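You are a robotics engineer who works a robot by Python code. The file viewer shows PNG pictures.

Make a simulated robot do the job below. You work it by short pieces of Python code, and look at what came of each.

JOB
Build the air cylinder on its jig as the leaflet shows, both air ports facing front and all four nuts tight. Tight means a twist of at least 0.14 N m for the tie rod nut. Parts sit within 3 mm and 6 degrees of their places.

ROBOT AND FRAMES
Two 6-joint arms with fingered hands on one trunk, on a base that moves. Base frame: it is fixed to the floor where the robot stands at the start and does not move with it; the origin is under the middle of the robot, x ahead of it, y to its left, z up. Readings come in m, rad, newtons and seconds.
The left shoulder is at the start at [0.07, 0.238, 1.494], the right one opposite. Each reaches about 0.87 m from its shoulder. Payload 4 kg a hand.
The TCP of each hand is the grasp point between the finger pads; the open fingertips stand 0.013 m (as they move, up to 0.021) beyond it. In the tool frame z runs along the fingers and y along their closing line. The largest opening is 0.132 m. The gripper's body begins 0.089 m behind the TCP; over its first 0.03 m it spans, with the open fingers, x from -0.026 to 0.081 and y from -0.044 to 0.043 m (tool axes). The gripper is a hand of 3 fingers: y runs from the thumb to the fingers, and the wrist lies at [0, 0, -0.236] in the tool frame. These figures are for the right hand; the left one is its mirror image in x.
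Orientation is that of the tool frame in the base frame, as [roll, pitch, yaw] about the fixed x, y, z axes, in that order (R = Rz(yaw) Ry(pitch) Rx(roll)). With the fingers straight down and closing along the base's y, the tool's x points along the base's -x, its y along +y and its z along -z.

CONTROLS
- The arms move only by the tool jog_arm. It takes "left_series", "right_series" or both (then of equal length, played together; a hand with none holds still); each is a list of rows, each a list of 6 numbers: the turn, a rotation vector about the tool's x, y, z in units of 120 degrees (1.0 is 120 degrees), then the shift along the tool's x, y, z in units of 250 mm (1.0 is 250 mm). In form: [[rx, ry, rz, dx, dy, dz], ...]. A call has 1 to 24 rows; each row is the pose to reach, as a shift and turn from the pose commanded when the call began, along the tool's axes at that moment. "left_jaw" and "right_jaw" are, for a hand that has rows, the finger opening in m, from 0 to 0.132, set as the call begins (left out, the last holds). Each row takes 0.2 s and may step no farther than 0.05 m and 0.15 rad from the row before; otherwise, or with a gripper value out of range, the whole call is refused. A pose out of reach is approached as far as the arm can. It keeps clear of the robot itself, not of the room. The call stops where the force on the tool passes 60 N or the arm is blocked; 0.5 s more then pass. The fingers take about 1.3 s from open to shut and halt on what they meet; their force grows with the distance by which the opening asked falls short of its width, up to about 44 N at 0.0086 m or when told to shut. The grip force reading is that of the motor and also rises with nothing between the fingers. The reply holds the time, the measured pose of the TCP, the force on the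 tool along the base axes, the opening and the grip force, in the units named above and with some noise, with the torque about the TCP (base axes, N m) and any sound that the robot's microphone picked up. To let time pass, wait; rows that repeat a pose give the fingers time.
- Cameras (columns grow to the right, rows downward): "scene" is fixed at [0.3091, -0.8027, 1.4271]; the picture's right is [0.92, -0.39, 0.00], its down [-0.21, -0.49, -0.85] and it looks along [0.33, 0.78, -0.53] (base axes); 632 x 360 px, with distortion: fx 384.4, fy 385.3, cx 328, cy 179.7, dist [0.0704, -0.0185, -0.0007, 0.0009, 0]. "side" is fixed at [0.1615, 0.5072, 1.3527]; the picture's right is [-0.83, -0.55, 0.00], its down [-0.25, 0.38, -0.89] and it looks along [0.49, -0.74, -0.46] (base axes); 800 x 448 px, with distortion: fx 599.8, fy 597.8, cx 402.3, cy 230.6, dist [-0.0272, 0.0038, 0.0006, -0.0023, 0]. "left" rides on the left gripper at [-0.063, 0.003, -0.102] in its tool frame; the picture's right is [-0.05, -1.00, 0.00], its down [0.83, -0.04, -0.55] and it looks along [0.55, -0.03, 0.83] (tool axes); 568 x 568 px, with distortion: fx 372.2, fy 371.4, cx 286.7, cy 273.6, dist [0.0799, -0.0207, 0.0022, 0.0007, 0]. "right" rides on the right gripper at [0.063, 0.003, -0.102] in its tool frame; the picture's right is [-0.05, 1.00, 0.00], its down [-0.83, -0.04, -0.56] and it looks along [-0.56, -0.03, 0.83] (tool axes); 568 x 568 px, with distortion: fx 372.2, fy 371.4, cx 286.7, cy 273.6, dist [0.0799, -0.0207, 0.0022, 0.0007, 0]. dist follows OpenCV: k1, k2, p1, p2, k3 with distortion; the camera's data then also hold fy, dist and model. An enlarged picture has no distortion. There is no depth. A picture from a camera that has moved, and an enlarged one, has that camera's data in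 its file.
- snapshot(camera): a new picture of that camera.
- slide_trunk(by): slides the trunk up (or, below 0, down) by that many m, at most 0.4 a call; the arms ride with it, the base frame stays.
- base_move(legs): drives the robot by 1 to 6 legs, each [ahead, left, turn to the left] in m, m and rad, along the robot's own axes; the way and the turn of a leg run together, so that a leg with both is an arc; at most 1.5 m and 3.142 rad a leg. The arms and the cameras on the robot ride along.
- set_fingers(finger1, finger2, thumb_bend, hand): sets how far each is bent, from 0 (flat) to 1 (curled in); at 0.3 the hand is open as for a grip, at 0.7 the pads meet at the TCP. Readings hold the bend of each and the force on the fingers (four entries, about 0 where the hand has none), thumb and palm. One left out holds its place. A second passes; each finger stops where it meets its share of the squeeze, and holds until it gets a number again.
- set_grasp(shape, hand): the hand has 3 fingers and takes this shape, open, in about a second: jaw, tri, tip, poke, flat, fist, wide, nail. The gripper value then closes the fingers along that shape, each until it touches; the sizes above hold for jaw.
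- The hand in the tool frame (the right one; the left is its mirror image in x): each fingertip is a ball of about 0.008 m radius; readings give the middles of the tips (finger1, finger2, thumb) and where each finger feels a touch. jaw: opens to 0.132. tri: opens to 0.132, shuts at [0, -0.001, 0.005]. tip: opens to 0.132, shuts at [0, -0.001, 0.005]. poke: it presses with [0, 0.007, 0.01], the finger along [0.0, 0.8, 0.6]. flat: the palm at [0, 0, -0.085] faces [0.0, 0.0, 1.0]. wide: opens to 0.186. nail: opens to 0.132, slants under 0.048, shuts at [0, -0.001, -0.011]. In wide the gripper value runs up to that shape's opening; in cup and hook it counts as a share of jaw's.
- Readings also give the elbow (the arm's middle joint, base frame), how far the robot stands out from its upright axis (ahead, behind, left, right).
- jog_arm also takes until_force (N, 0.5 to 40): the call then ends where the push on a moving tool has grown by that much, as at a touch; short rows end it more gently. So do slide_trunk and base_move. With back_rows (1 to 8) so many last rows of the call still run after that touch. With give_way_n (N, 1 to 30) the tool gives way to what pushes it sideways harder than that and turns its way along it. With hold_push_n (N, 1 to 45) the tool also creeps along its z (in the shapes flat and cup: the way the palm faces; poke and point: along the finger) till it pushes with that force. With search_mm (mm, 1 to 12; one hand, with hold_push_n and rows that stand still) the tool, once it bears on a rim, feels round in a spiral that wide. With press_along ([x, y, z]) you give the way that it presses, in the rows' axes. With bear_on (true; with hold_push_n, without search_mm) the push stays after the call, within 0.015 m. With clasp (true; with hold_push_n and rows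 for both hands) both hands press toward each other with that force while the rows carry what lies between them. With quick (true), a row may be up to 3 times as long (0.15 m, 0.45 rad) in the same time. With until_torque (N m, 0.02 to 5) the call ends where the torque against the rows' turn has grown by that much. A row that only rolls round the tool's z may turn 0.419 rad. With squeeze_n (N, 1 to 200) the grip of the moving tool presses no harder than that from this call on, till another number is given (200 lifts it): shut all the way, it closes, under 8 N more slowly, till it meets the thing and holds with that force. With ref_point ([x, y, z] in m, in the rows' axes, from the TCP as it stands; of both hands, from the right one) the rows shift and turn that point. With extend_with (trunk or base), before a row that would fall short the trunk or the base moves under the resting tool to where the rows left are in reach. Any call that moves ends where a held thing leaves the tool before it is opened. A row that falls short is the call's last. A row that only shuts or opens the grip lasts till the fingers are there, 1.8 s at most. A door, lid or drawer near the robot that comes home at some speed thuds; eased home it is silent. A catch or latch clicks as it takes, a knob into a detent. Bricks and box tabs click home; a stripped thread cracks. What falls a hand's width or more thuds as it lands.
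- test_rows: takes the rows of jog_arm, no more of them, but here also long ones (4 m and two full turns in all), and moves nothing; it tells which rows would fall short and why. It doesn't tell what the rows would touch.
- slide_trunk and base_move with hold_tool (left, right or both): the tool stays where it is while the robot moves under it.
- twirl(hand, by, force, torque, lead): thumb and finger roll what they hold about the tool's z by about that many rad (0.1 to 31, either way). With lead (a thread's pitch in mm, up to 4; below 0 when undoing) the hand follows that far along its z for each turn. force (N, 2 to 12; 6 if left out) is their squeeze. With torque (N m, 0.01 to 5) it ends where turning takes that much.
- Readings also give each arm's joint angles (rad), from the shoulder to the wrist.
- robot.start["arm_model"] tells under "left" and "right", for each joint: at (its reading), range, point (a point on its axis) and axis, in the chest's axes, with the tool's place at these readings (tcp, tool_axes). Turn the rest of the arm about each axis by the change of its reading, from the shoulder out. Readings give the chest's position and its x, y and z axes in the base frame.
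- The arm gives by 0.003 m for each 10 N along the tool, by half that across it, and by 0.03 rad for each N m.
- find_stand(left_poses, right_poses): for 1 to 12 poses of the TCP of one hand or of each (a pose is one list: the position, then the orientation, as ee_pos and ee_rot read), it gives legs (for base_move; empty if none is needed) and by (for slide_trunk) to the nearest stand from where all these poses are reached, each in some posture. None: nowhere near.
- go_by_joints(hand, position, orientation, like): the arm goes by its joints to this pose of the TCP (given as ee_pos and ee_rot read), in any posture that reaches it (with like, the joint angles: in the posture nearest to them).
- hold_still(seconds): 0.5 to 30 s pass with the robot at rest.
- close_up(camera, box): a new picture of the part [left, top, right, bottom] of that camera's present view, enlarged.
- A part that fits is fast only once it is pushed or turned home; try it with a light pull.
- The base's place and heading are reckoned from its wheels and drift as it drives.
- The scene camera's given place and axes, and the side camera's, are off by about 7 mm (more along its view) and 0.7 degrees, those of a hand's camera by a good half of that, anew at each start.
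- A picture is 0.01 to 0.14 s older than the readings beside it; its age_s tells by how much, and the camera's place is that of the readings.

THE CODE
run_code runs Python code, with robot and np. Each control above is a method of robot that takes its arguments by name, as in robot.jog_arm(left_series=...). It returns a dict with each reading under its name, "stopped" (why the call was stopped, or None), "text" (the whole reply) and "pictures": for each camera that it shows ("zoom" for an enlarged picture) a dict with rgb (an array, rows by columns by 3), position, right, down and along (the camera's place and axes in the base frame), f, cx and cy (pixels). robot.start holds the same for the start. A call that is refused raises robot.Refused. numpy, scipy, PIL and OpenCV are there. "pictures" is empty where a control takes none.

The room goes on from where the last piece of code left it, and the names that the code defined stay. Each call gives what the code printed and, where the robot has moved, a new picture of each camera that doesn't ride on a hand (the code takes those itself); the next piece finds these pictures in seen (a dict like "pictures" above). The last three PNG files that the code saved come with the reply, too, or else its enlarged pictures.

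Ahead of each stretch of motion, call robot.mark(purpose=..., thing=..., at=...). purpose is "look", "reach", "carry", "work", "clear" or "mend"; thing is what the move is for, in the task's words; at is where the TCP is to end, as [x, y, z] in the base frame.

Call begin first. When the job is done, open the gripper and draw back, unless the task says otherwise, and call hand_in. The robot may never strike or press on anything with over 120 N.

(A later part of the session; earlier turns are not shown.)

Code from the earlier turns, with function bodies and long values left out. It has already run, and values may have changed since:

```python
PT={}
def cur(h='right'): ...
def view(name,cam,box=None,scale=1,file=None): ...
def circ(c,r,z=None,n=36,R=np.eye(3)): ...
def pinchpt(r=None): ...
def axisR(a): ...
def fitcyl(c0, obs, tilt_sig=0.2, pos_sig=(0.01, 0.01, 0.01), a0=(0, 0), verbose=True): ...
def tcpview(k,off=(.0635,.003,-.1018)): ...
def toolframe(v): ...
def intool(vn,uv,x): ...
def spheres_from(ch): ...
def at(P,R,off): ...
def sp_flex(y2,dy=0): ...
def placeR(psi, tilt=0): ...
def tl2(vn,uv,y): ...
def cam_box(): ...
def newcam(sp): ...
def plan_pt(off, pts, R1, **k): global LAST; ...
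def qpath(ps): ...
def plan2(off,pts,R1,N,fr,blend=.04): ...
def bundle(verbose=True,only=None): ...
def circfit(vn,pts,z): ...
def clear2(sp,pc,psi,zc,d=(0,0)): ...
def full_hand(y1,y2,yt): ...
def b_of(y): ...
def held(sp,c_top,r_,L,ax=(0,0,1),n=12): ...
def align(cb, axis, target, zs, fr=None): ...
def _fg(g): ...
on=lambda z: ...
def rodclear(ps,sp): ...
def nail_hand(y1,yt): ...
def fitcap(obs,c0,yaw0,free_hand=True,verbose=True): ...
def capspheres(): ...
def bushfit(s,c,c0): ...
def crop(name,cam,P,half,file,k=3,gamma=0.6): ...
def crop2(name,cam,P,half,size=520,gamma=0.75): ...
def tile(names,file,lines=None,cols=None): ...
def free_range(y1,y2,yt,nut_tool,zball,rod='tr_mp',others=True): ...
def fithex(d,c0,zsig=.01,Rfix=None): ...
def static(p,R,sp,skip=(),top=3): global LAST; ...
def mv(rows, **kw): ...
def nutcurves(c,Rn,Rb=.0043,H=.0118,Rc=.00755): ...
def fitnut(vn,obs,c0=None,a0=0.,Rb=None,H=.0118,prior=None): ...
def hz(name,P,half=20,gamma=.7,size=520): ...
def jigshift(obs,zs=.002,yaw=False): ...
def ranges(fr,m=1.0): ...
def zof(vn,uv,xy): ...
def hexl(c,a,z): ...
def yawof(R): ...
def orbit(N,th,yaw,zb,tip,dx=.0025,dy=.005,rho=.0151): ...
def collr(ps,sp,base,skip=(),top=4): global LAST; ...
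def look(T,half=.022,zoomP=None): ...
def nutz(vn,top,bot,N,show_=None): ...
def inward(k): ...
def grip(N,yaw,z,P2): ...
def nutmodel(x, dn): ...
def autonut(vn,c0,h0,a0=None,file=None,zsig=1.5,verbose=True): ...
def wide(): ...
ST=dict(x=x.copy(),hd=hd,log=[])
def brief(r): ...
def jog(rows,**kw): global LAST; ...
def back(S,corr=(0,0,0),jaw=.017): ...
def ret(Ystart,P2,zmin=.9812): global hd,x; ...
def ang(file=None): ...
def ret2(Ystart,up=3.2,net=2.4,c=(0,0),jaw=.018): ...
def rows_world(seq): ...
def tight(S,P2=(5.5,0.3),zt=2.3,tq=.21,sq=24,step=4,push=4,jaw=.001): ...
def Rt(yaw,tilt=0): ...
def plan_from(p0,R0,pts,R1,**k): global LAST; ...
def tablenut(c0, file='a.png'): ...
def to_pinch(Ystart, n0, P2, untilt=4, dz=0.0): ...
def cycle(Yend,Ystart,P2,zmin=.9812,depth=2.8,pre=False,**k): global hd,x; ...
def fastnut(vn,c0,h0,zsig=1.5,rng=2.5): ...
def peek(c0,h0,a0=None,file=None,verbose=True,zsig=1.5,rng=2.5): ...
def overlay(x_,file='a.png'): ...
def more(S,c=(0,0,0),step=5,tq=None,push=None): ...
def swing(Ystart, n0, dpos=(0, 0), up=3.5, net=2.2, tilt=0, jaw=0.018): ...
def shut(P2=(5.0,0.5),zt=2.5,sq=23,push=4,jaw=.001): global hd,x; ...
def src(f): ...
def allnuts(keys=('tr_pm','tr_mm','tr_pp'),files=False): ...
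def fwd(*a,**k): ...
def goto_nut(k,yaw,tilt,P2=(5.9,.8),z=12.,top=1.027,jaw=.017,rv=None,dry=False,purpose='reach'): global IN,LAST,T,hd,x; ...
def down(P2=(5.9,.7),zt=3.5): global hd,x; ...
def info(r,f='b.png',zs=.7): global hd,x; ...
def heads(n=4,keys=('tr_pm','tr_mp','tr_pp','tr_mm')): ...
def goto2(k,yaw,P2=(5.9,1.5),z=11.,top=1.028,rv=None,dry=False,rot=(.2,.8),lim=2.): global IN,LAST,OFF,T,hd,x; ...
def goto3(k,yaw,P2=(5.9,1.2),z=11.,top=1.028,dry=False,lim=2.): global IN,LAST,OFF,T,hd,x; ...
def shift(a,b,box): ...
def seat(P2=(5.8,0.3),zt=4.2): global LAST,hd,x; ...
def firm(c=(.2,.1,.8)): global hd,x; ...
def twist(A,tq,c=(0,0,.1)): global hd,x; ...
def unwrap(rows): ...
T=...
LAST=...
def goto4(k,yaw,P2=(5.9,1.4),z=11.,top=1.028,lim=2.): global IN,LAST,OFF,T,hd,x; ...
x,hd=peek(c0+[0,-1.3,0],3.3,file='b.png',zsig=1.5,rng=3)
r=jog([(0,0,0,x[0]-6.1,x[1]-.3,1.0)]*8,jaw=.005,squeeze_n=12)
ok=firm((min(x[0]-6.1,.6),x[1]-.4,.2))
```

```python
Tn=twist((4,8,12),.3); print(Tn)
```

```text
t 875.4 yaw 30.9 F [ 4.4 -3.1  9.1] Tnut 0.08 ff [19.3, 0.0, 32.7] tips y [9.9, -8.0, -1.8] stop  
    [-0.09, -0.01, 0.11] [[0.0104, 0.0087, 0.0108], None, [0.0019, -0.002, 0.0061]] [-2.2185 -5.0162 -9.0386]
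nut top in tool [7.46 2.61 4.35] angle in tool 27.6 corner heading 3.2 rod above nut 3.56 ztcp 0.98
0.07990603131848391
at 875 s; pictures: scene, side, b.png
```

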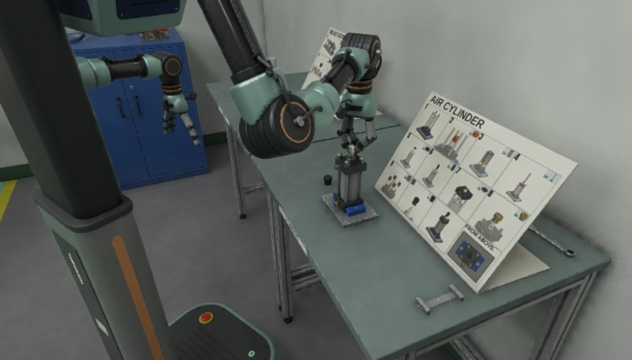

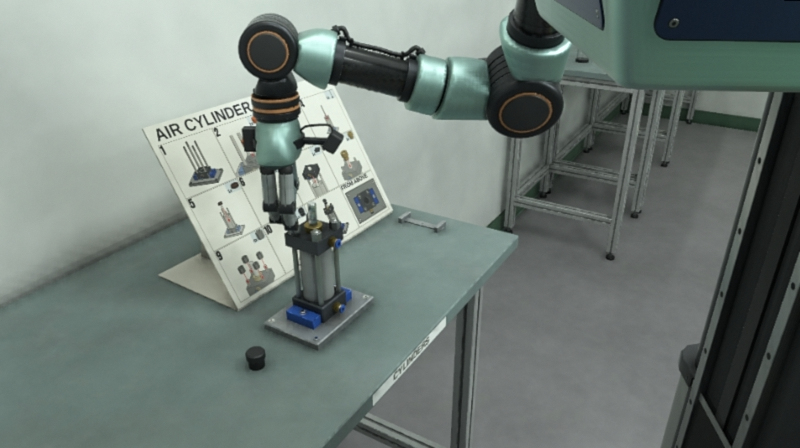

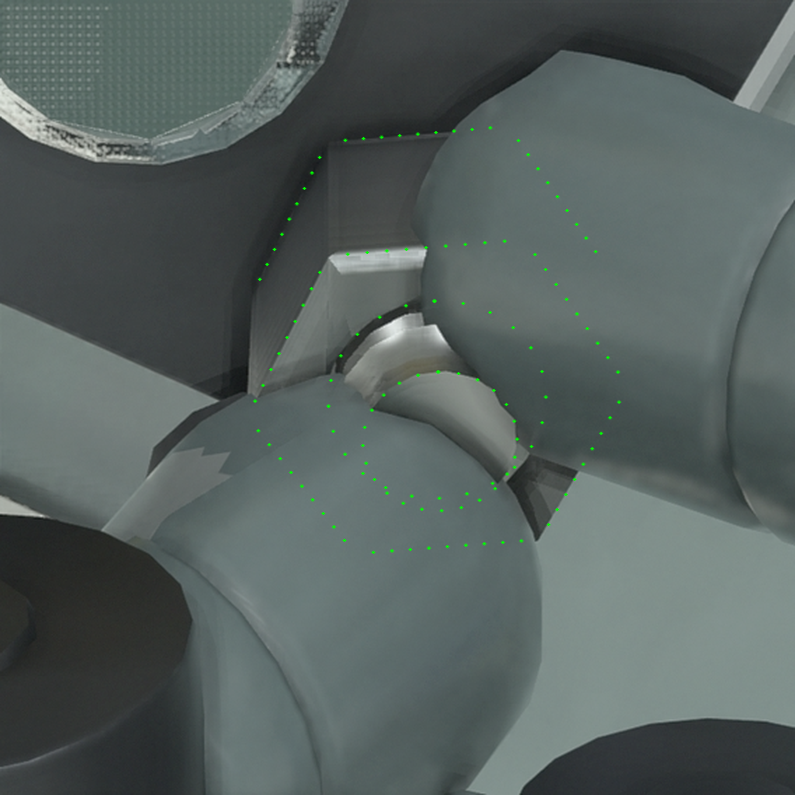

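```python
Tn=twist((4,8,12),.3,c=(0,.8,.1)); print(Tn)
```

```text
t 876.5 yaw 19.5 F [ 3.6 -7.3  9.8] Tnut 0.275 ff [33.6, 0.1, 39.9] tips y [11.0, -8.0, -1.8] stop  
    [-0.13, 0.07, 0.33] [[0.0087, 0.0101, 0.0132], None, [0.0033, -0.0026, 0.0083]] [-0.9726 -8.1662 -9.7292]
nut top in tool [6.99 2.82 4.5 ] angle in tool 23.1 corner heading 56.2 rod above nut 3.52 ztcp 0.9802
0.2753487526023464
at 876 s; pictures: scene, side, b.png
```

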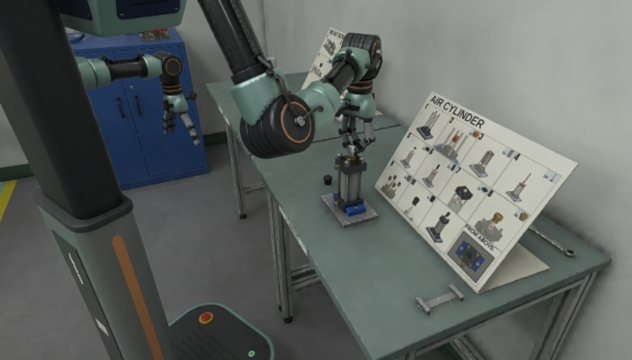

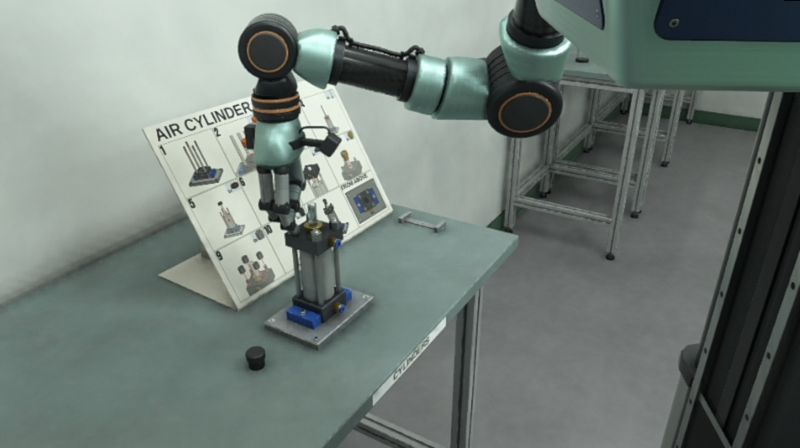

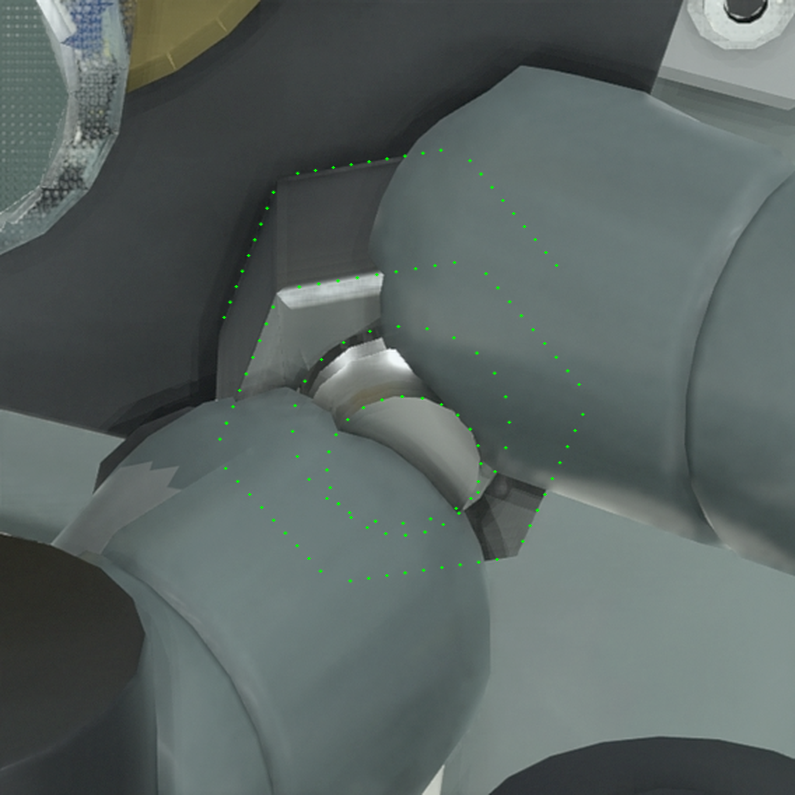

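```python
LAST=robot.hold_still(seconds=.6); Tn=brief(LAST); print(LAST['right_ft_torque'],cur()[1].T@np.array(LAST['right_force']))
x,hd=peek(x[:3],3.3,file='b.png',zsig=.7,rng=1.5)
```

```text
t 877.1 yaw 19.5 F [ 3.4 -5.8  9.2] Tnut 0.256 ff [31.7, 0.1, 38.9] tips y [11.0, -8.0, -1.8] stop  
[-0.14, 0.03, 0.3] [-1.283  -6.6801 -9.1417]
nut top in tool [6.99 2.89 4.5 ] angle in tool 22.7 corner heading 56.5 rod above nut 3.62 ztcp 0.9801
at 877 s; pictures: scene, side, b.png
```

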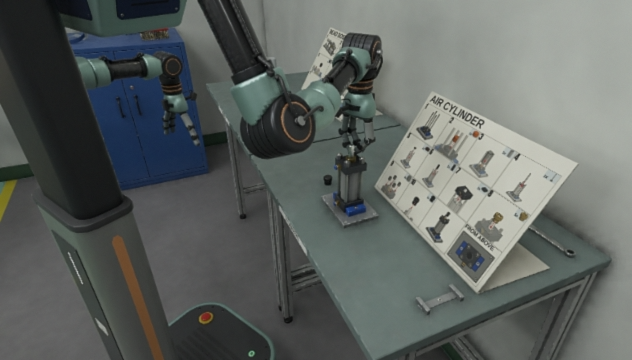

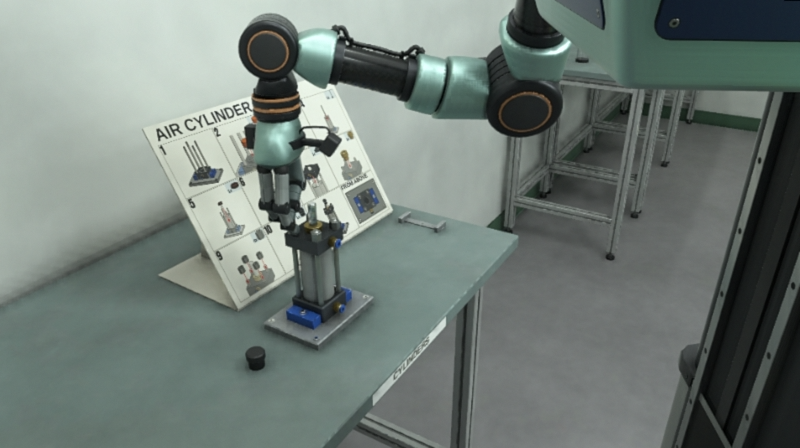

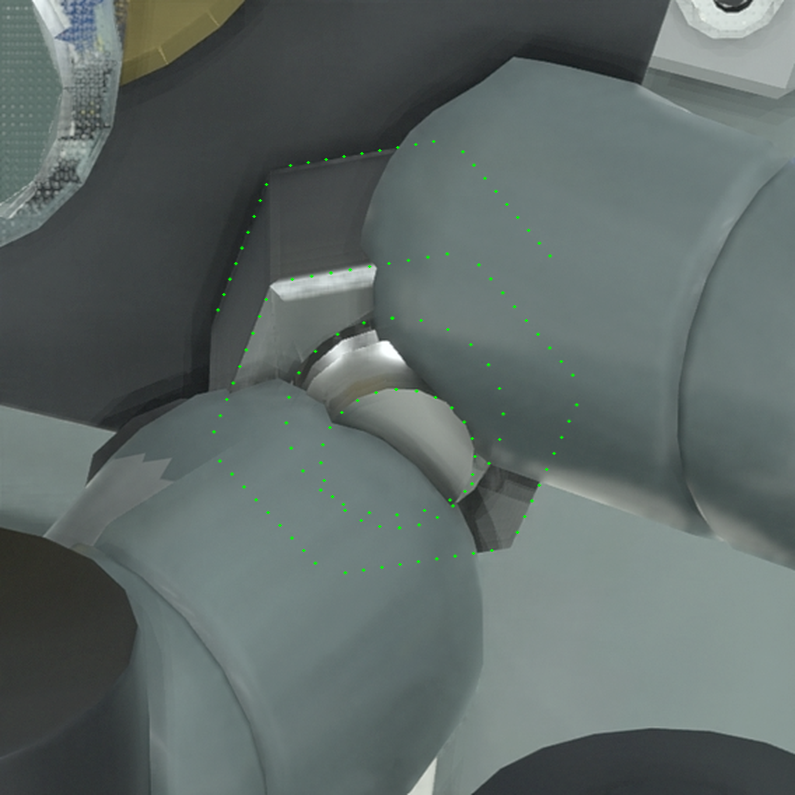

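```python
Tn=twist((2,4,5),.07,c=(0,-.7,0)); print(Tn)
```

```text
t 877.9 yaw 14.6 F [ 1.9 -4.3  9.3] Tnut 0.309 ff [33.2, 0.0, 39.9] tips y [11.0, -8.0, -1.8] stop  
    [-0.09, 0.05, 0.34] [[0.0083, 0.0105, 0.0117], None, [0.004, -0.0022, 0.0082]] [-0.7791 -4.7204 -9.2575]
nut top in tool [6.7  3.08 4.72] angle in tool 21.2 corner heading 53.5 rod above nut 3.74 ztcp 0.9802
0.3090553241929061
at 878 s; pictures: scene, side, b.png
```

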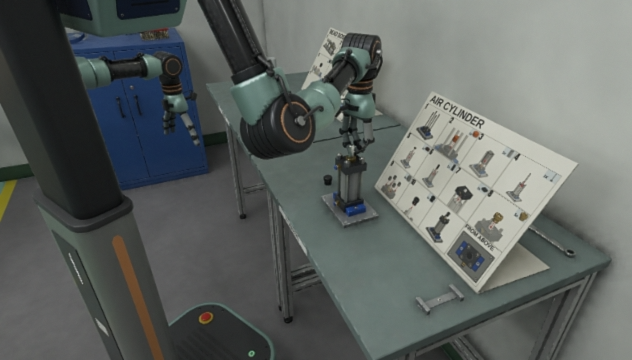

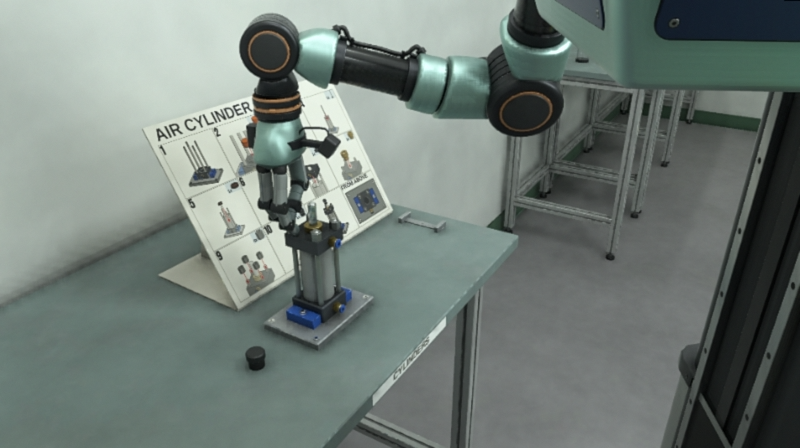

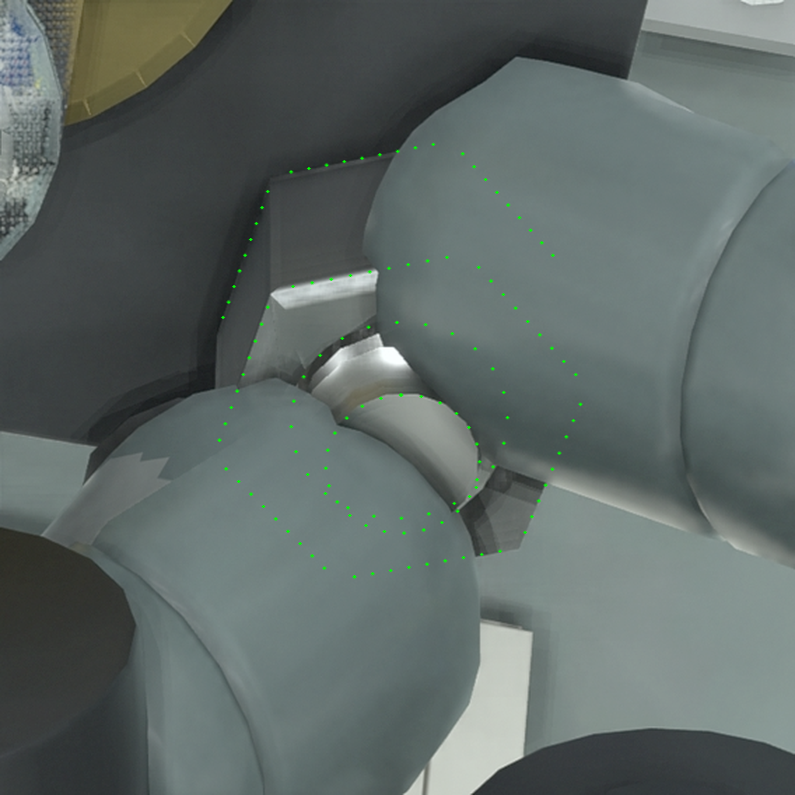

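```python
p,R=cur()
robot.mark(purpose="clear",thing="tie rod nut",at=[float(a) for a in p+R@np.array([0,.002,-.008])])
r=jog(rows_world([(0,0,(0,0,-.5)),(0,0,(0,.3,-1.5)),(0,0,(0,.8,-3)),(0,0,(0,1.5,-6)),(0,0,(0,1.5,-8))]),jaw=.017,squeeze_n=14,ref_point=ST['ref'])
brief(r); print(r['right_fingertips'],r['right_ee_pos'])
p,R=cur(); c0=R.T@(T-[0,0,.0033]-p)*1000; print(c0)
x,hd=peek(c0+[0,-1.3,0],3.3,file='b.png',zsig=1.5,rng=3); OFF=x[:3]-c0; print('OFF',OFF)
print(allnuts(('tr_pp','tr_pm','tr_mp','tr_mm')))
view('h1','right',None,1.2); tile(['h1'],'a.png')
```

```text
t 880.7 yaw 13.7 F [-0.3 -0.3 -0.7] Tnut 0.018 ff [0.0, 0.1, 0.1] tips y [16.9, 16.9, -18.6] stop  
[[0.0118, 0.0169, 0.0052], [-0.012, 0.0169, 0.005], [0.0001, -0.0186, 0.0039]] [0.7051, -0.0271, 0.9837]
[5.4864 1.1108 7.8318]
nut top in tool [6.08 0.31 8.21] angle in tool 18.8 corner heading 54.8 rod above nut 3.22 ztcp 0.9842
OFF [ 0.5923 -0.798   0.375 ]
[('tr_pp', np.float64(54.8), np.float64(3.2), [0.0, 0.0, 0.0]), ('tr_pm', np.float64(55.9), np.float64(3.16), [0.1, 0.3, -0.4]), ('tr_mp', np.float64(24.3), np.float64(3.06), [-0.1, -0.1, 0.4]), ('tr_mm', np.float64(41.2), np.float64(3.22), [-0.0, -0.0, 0.4])]
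at 881 s; pictures: scene, side, b.png, a.png
```

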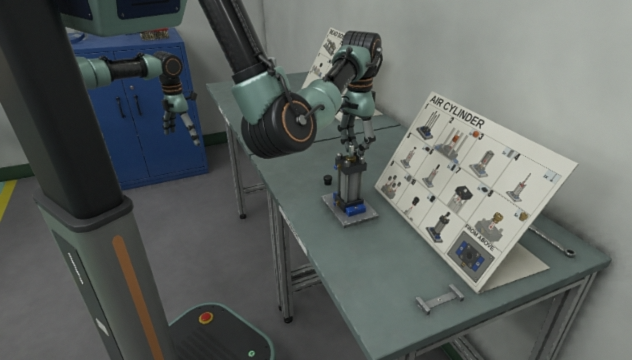

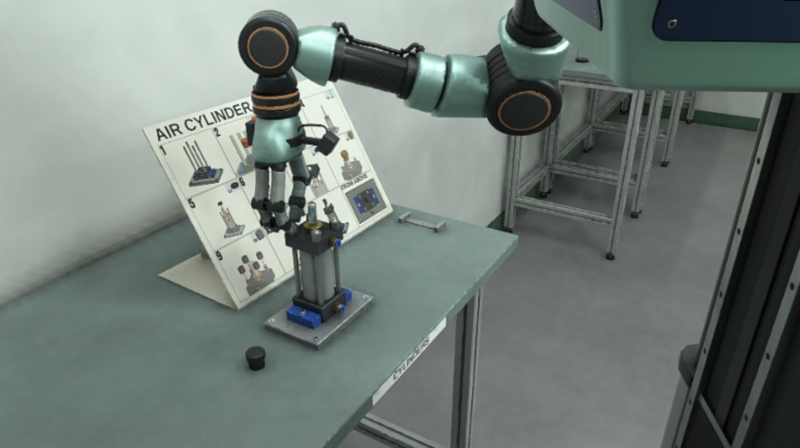

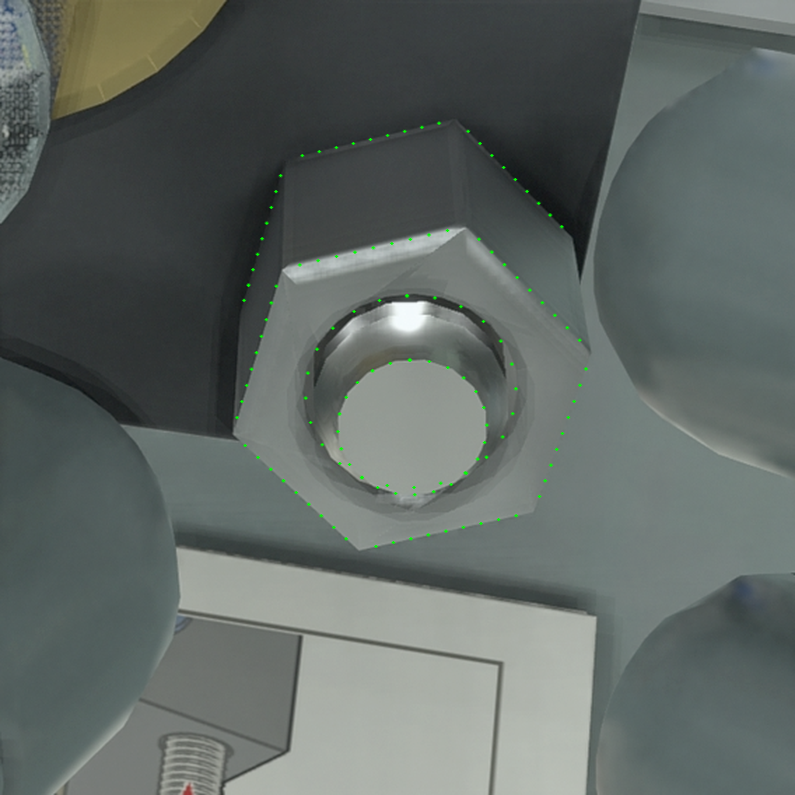

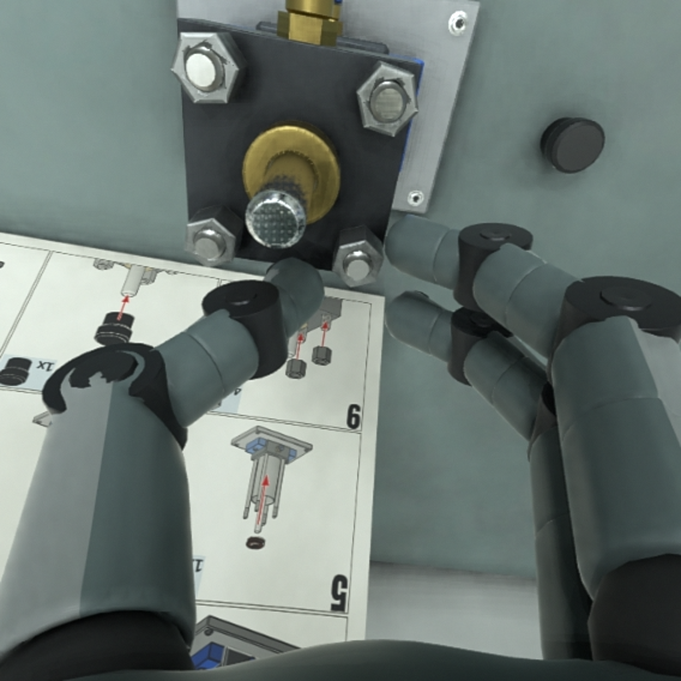

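```python
p,R=cur()
robot.mark(purpose='reach',thing='tie rod nut',at=[float(a) for a in p-[0,0,.003]])
ST['ref']=[float(x[0]/1000),float(x[1]/1000),.005]
da=33-x[3]%60; d=np.array([x[0]-6.0,x[1]-.3,x[2]-5.3]); print(da,d)
r=jog(rows_world([(-da*s,0,tuple(d*s2)) for s,s2 in ((.4,.2),(.8,.6),(1,1),(1,1),(1,1))]),ref_point=ST['ref'])
x[:3]=[6,.3,5.3]; ST['ref']=[.006,.0005,.005]; info(r,zs=.6)
```

```text
14.174999999999997 [0.0787 0.0128 2.9068]
  t 881.8 yaw 27.9 F [-0.2  0.6 -0.3] Tnut 0.004 ff [0.1, 0.0, 0.1] tips y [16.9, 16.9, -18.6] stop  
   touch None T [0.0, -0.01, 0.0] gf 0.0 tips z [5.2, 5.0, 3.9]
nut top in tool [ 5.39 -0.87  6.28] angle in tool 33.2 corner heading 54.7 rod above nut 3.24 ztcp 0.9822
   by readings [4.6 1.2 8. ]
at 882 s; pictures: scene, side, b.png
```

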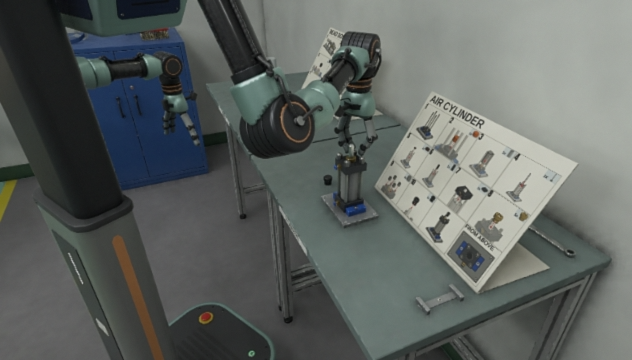

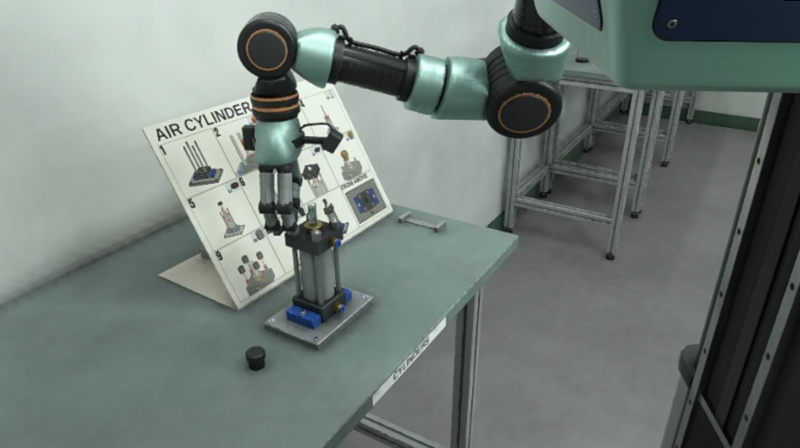

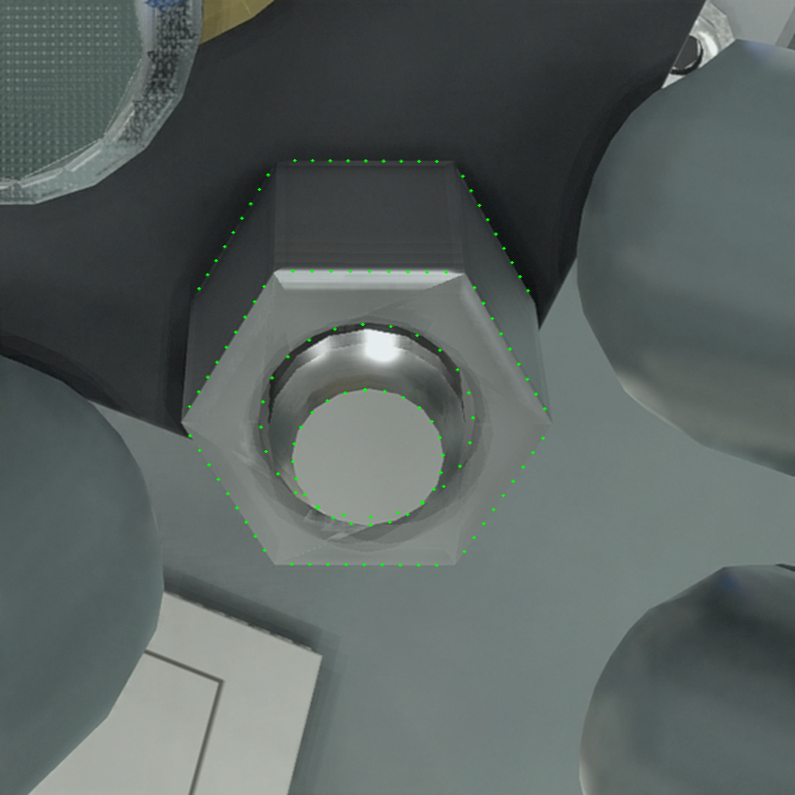

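```python
import time; time.sleep(.5)
xs=[]
for i in range(2):
    x,hd=peek(x[:3],3.3,zsig=1.,rng=2); xs.append(x[:3].copy())
xm=np.mean(xs,0); print(xm)
robot.mark(purpose='work',thing='tie rod nut',at=[float(a) for a in cur()[0]-[0,0,.001]])
r=jog([(0,0,0,xm[0]-6.1,xm[1]-.3,xm[2]-5.1)]*8,jaw=.005,squeeze_n=12)
x[:3]=[6.3,.4,5.0]; info(r,zs=.6); print(r['right_opening'], cur()[1].T@np.array(LAST['right_force']))
```

```text
nut top in tool [ 5.36 -0.87  6.35] angle in tool 33.1 corner heading 54.8 rod above nut 3.24 ztcp 0.9823
nut top in tool [ 5.36 -0.87  6.35] angle in tool 33.1 corner heading 54.8 rod above nut 3.24 ztcp 0.9823
[ 5.3567 -0.8656  6.35  ]
  t 883.5 yaw 27.9 F [-0.8  0.5  0.5] Tnut -0.005 ff [3.2, 0.0, 2.7] tips y [13.4, 9.3, -10.6] stop  
   touch [[0.0087, 0.0073, 0.0052], None, [0.0031, -0.0041, 0.0049]] T [0.0, 0.03, -0.01] gf 3.3 tips z [5.4, 3.6, 4.0]
nut top in tool [6.88 0.58 5.15] angle in tool 33.1 corner heading 54.8 rod above nut 3.52 ztcp 0.9808
   by readings [5.7 3.7 6.3]
0.0067 [ 0.4773  0.8138 -0.4999]
at 884 s; pictures: scene, side, b.png
```

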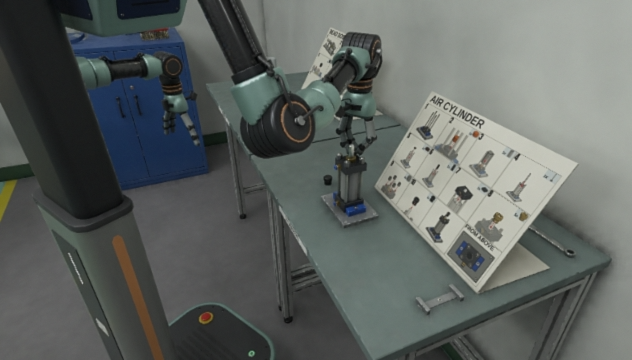

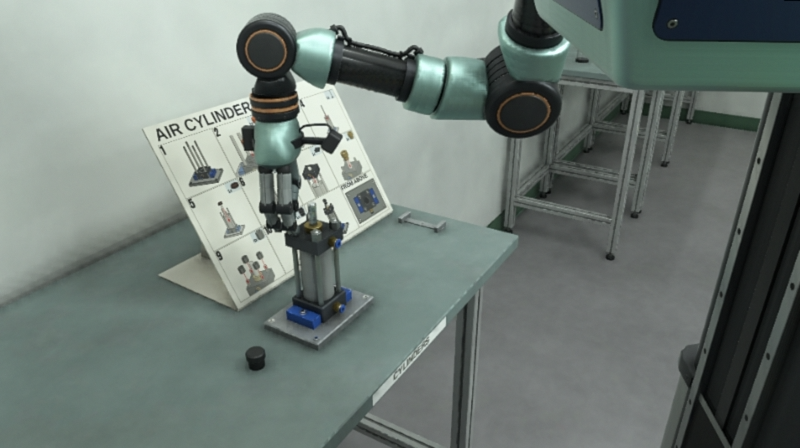

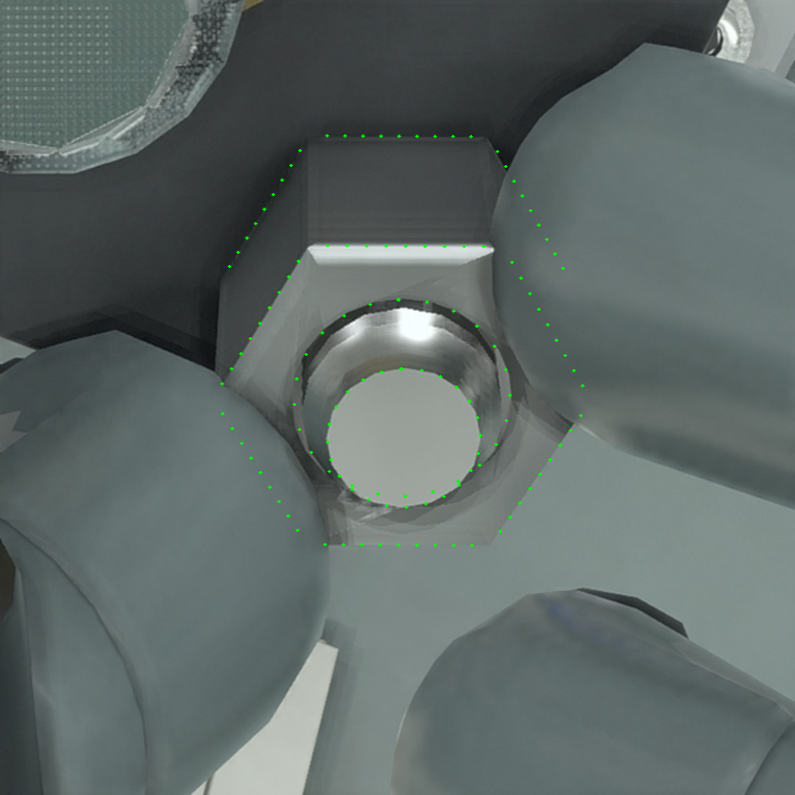

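```python
r=jog([(0,0,0,.6,.15,.5)]*5,jaw=.001,squeeze_n=19,hold_push_n=3)
brief(r); print('   ',r['right_ft_torque'],r.get('right_touch'),cur()[1].T@np.array(LAST['right_force']),r['right_fingertips'])
x,hd=peek([6.8,1.5,4.3],3.3,file='a.png',zsig=.7,rng=1.5); ST['ref']=[.0065,.0012,.005]
```

```text
t 885.1 yaw 27.8 F [ 2.6 -2.8  3.1] Tnut -0.072 ff [12.9, 0.0, 16.4] tips y [13.4, 0.2, -8.7] stop  
    [0.02, 0.02, -0.05] [[0.0093, 0.0083, 0.0051], None, [0.0027, -0.0029, 0.0029]] [-0.9678 -3.7041 -3.0909] [[0.0122, 0.0134, 0.0054], [-0.0119, 0.0002, -0.0008], [0.0006, -0.0087, 0.0024]]
nut top in tool [6.76 1.39 3.92] angle in tool 33.1 corner heading 54.7 rod above nut 3.52 ztcp 0.9796
at 885 s; pictures: scene, side, a.png
```

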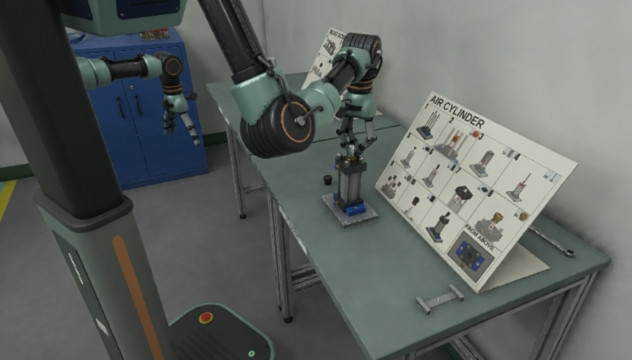

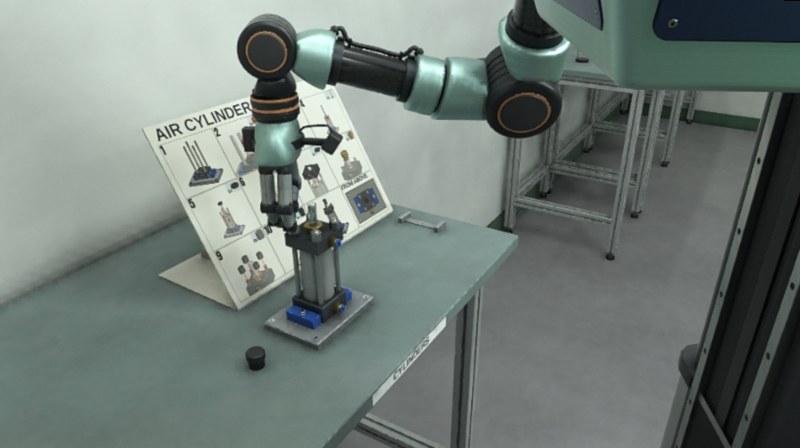

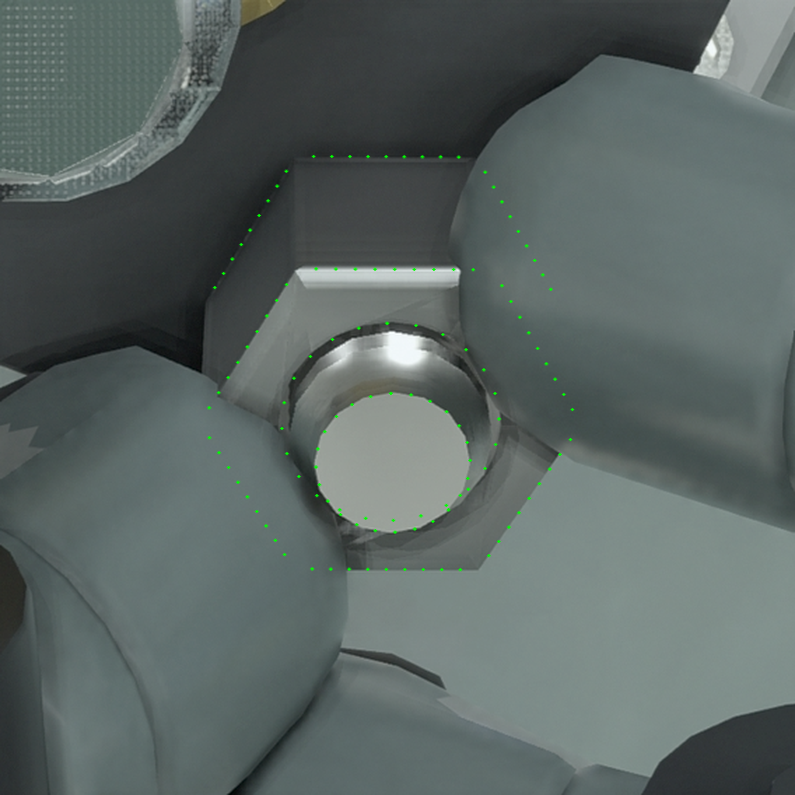

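```python
Tn=twist((5,10,14,14),.33); print(Tn)
```

```text
t 886.1 yaw 14.1 F [ 2.4 -2.   3.2] Tnut 0.186 ff [18.5, 0.0, 23.0] tips y [13.4, 0.2, -8.7] stop  
    [-0.01, 0.04, 0.2] [[0.0077, 0.0095, 0.0045], None, [0.0031, -0.0038, 0.0027]] [-1.8296 -2.5304 -3.2015]
nut top in tool [6.81 1.2  4.07] angle in tool 20.2 corner heading 54.0 rod above nut 3.6 ztcp 0.9797
0.18573984273942143
at 886 s; pictures: scene, side, b.png
```

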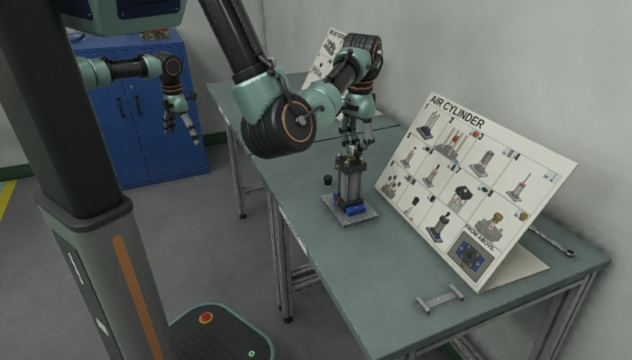

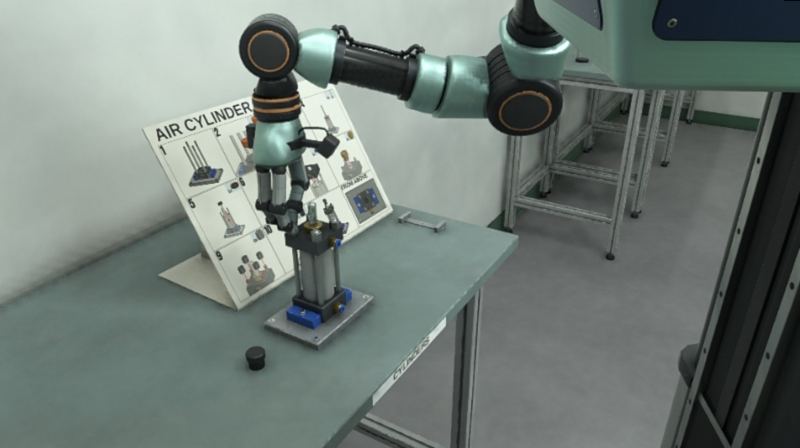

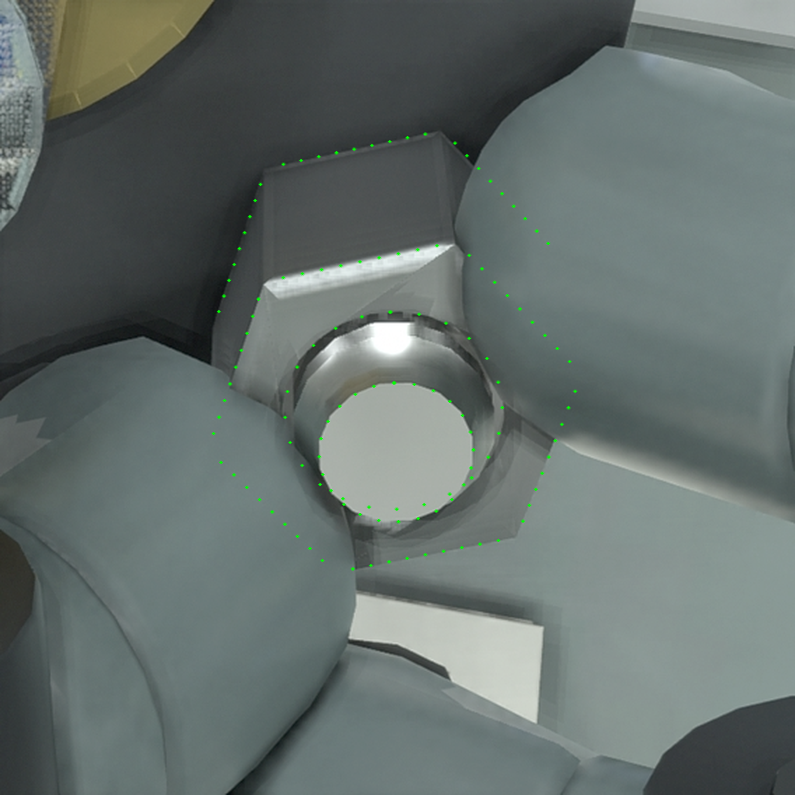

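```python
Tn=twist((2,4,4,4),.12,c=(0,0,0)); print(Tn)
```

```text
t 886.9 yaw 10.7 F [ 2.8 -1.8  2.4] Tnut 0.188 ff [18.9, 0.0, 24.1] tips y [13.4, 0.2, -8.7] stop  
    [0.02, 0.0, 0.2] [[0.0085, 0.0087, 0.0046], None, [0.0033, -0.0043, 0.0029]] [-2.403  -2.2968 -2.4062]
nut top in tool [7.32 0.77 4.15] angle in tool 16.0 corner heading 54.4 rod above nut 3.56 ztcp 0.9798
0.18791586492569562
at 887 s; pictures: scene, side, b.png
```

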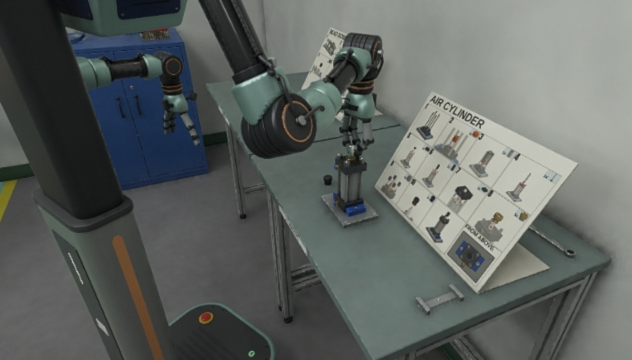

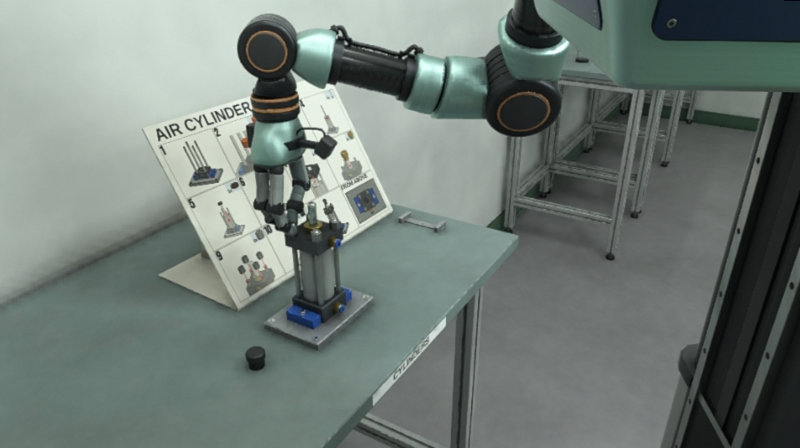

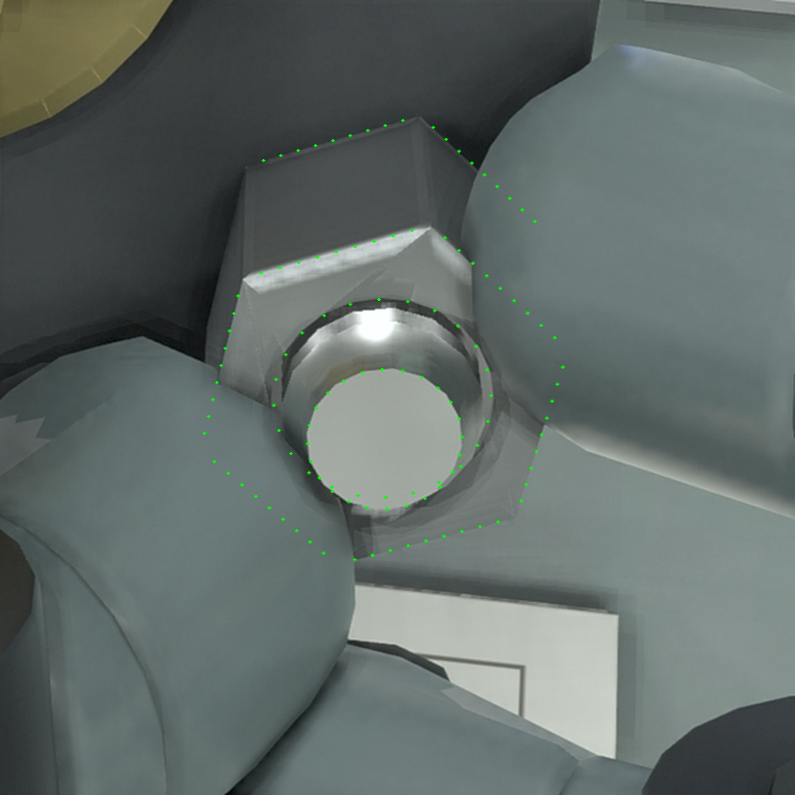

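```python
p,R=cur()
robot.mark(purpose="clear",thing="tie rod nut",at=[float(a) for a in p+R@np.array([0,0,-.008])])
r=jog(rows_world([(0,0,(0,0,-.3)),(0,0,(0,0,-.8)),(0,0,(0,.3,-2)),(0,0,(0,.5,-5)),(0,0,(0,.5,-8))]),jaw=.017,squeeze_n=14,ref_point=ST['ref'])
brief(r); print(r['right_fingertips'],r['right_ee_pos'])
p,R=cur(); c0=R.T@(T-[0,0,.0033]-p)*1000; print(c0)
x,hd=peek(c0+[0,-1.3,0],3.3,zsig=1.5,rng=3); OFF=x[:3]-c0; print('OFF',OFF)
an=allnuts(('tr_pp','tr_pm','tr_mp','tr_mm')); print(an)
# pictures of the knob and rod end on the way
crop2('k1','right',PT['knob'],.02,size=600); crop2('r1','right',np.array([.6797,-.0488,1.0055]),.01,size=600); tile(['k1','r1'],'a.png')
if not r.get('heard'):
    ok=goto4('tr_mm',-165.8); print(ok)
```

```text
t 889.9 yaw 10.1 F [-0.1 -0.1  0. ] Tnut 0.019 ff [0.1, 0.0, 0.1] tips y [17.5, 15.5, -18.3] stop  
[[0.0116, 0.0175, 0.0046], [-0.0119, 0.0155, 0.0049], [-0.0001, -0.0183, 0.0043]] [0.7063, -0.0281, 0.9877]
[ 6.5727  1.9477 11.8162]
nut top in tool [ 6.43  0.01 10.39] angle in tool 15.8 corner heading 54.4 rod above nut 3.24 ztcp 0.9864
OFF [-0.1422 -1.9423 -1.425 ]
[('tr_pp', np.float64(54.4), np.float64(3.26), [0.0, -0.0, -0.1]), ('tr_pm', np.float64(55.0), np.float64(3.22), [-0.1, 0.2, 0.1]), ('tr_mp', np.float64(24.5), np.float64(3.22), [-0.2, -0.1, 0.6]), ('tr_mm', np.float64(41.5), np.float64(3.16), [-0.1, -0.1, 0.5])]
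clearance [('nut_mm', (3.3, 'f1', 26)), ('tr_mm', (4.8, 'th', 27)), ('nut_pp', (5.8, 'f1', 0)), ('tr_pp', (6.2, 'f1', 0))]
Traceback (most recent call last):
  File "code462", line 11, in <module>
    ok=goto4('tr_mm',-165.8); print(ok)
  File "code438", line 11, in goto4
    sp=full_hand(17.5,17,-17.5); c=coll(ps,sp,top=4); rows=unwrap(to_rows(ps)); tx=robot.test_rows(right_series=rows)['text']
                                                                                   ~~~~~~~~~~~~~~~^^^^^^^^^^^^^^^^^^^
Refused: the rows must be a list of 1 to 24 entries
at 890 s; pictures: scene, side, a.png
```

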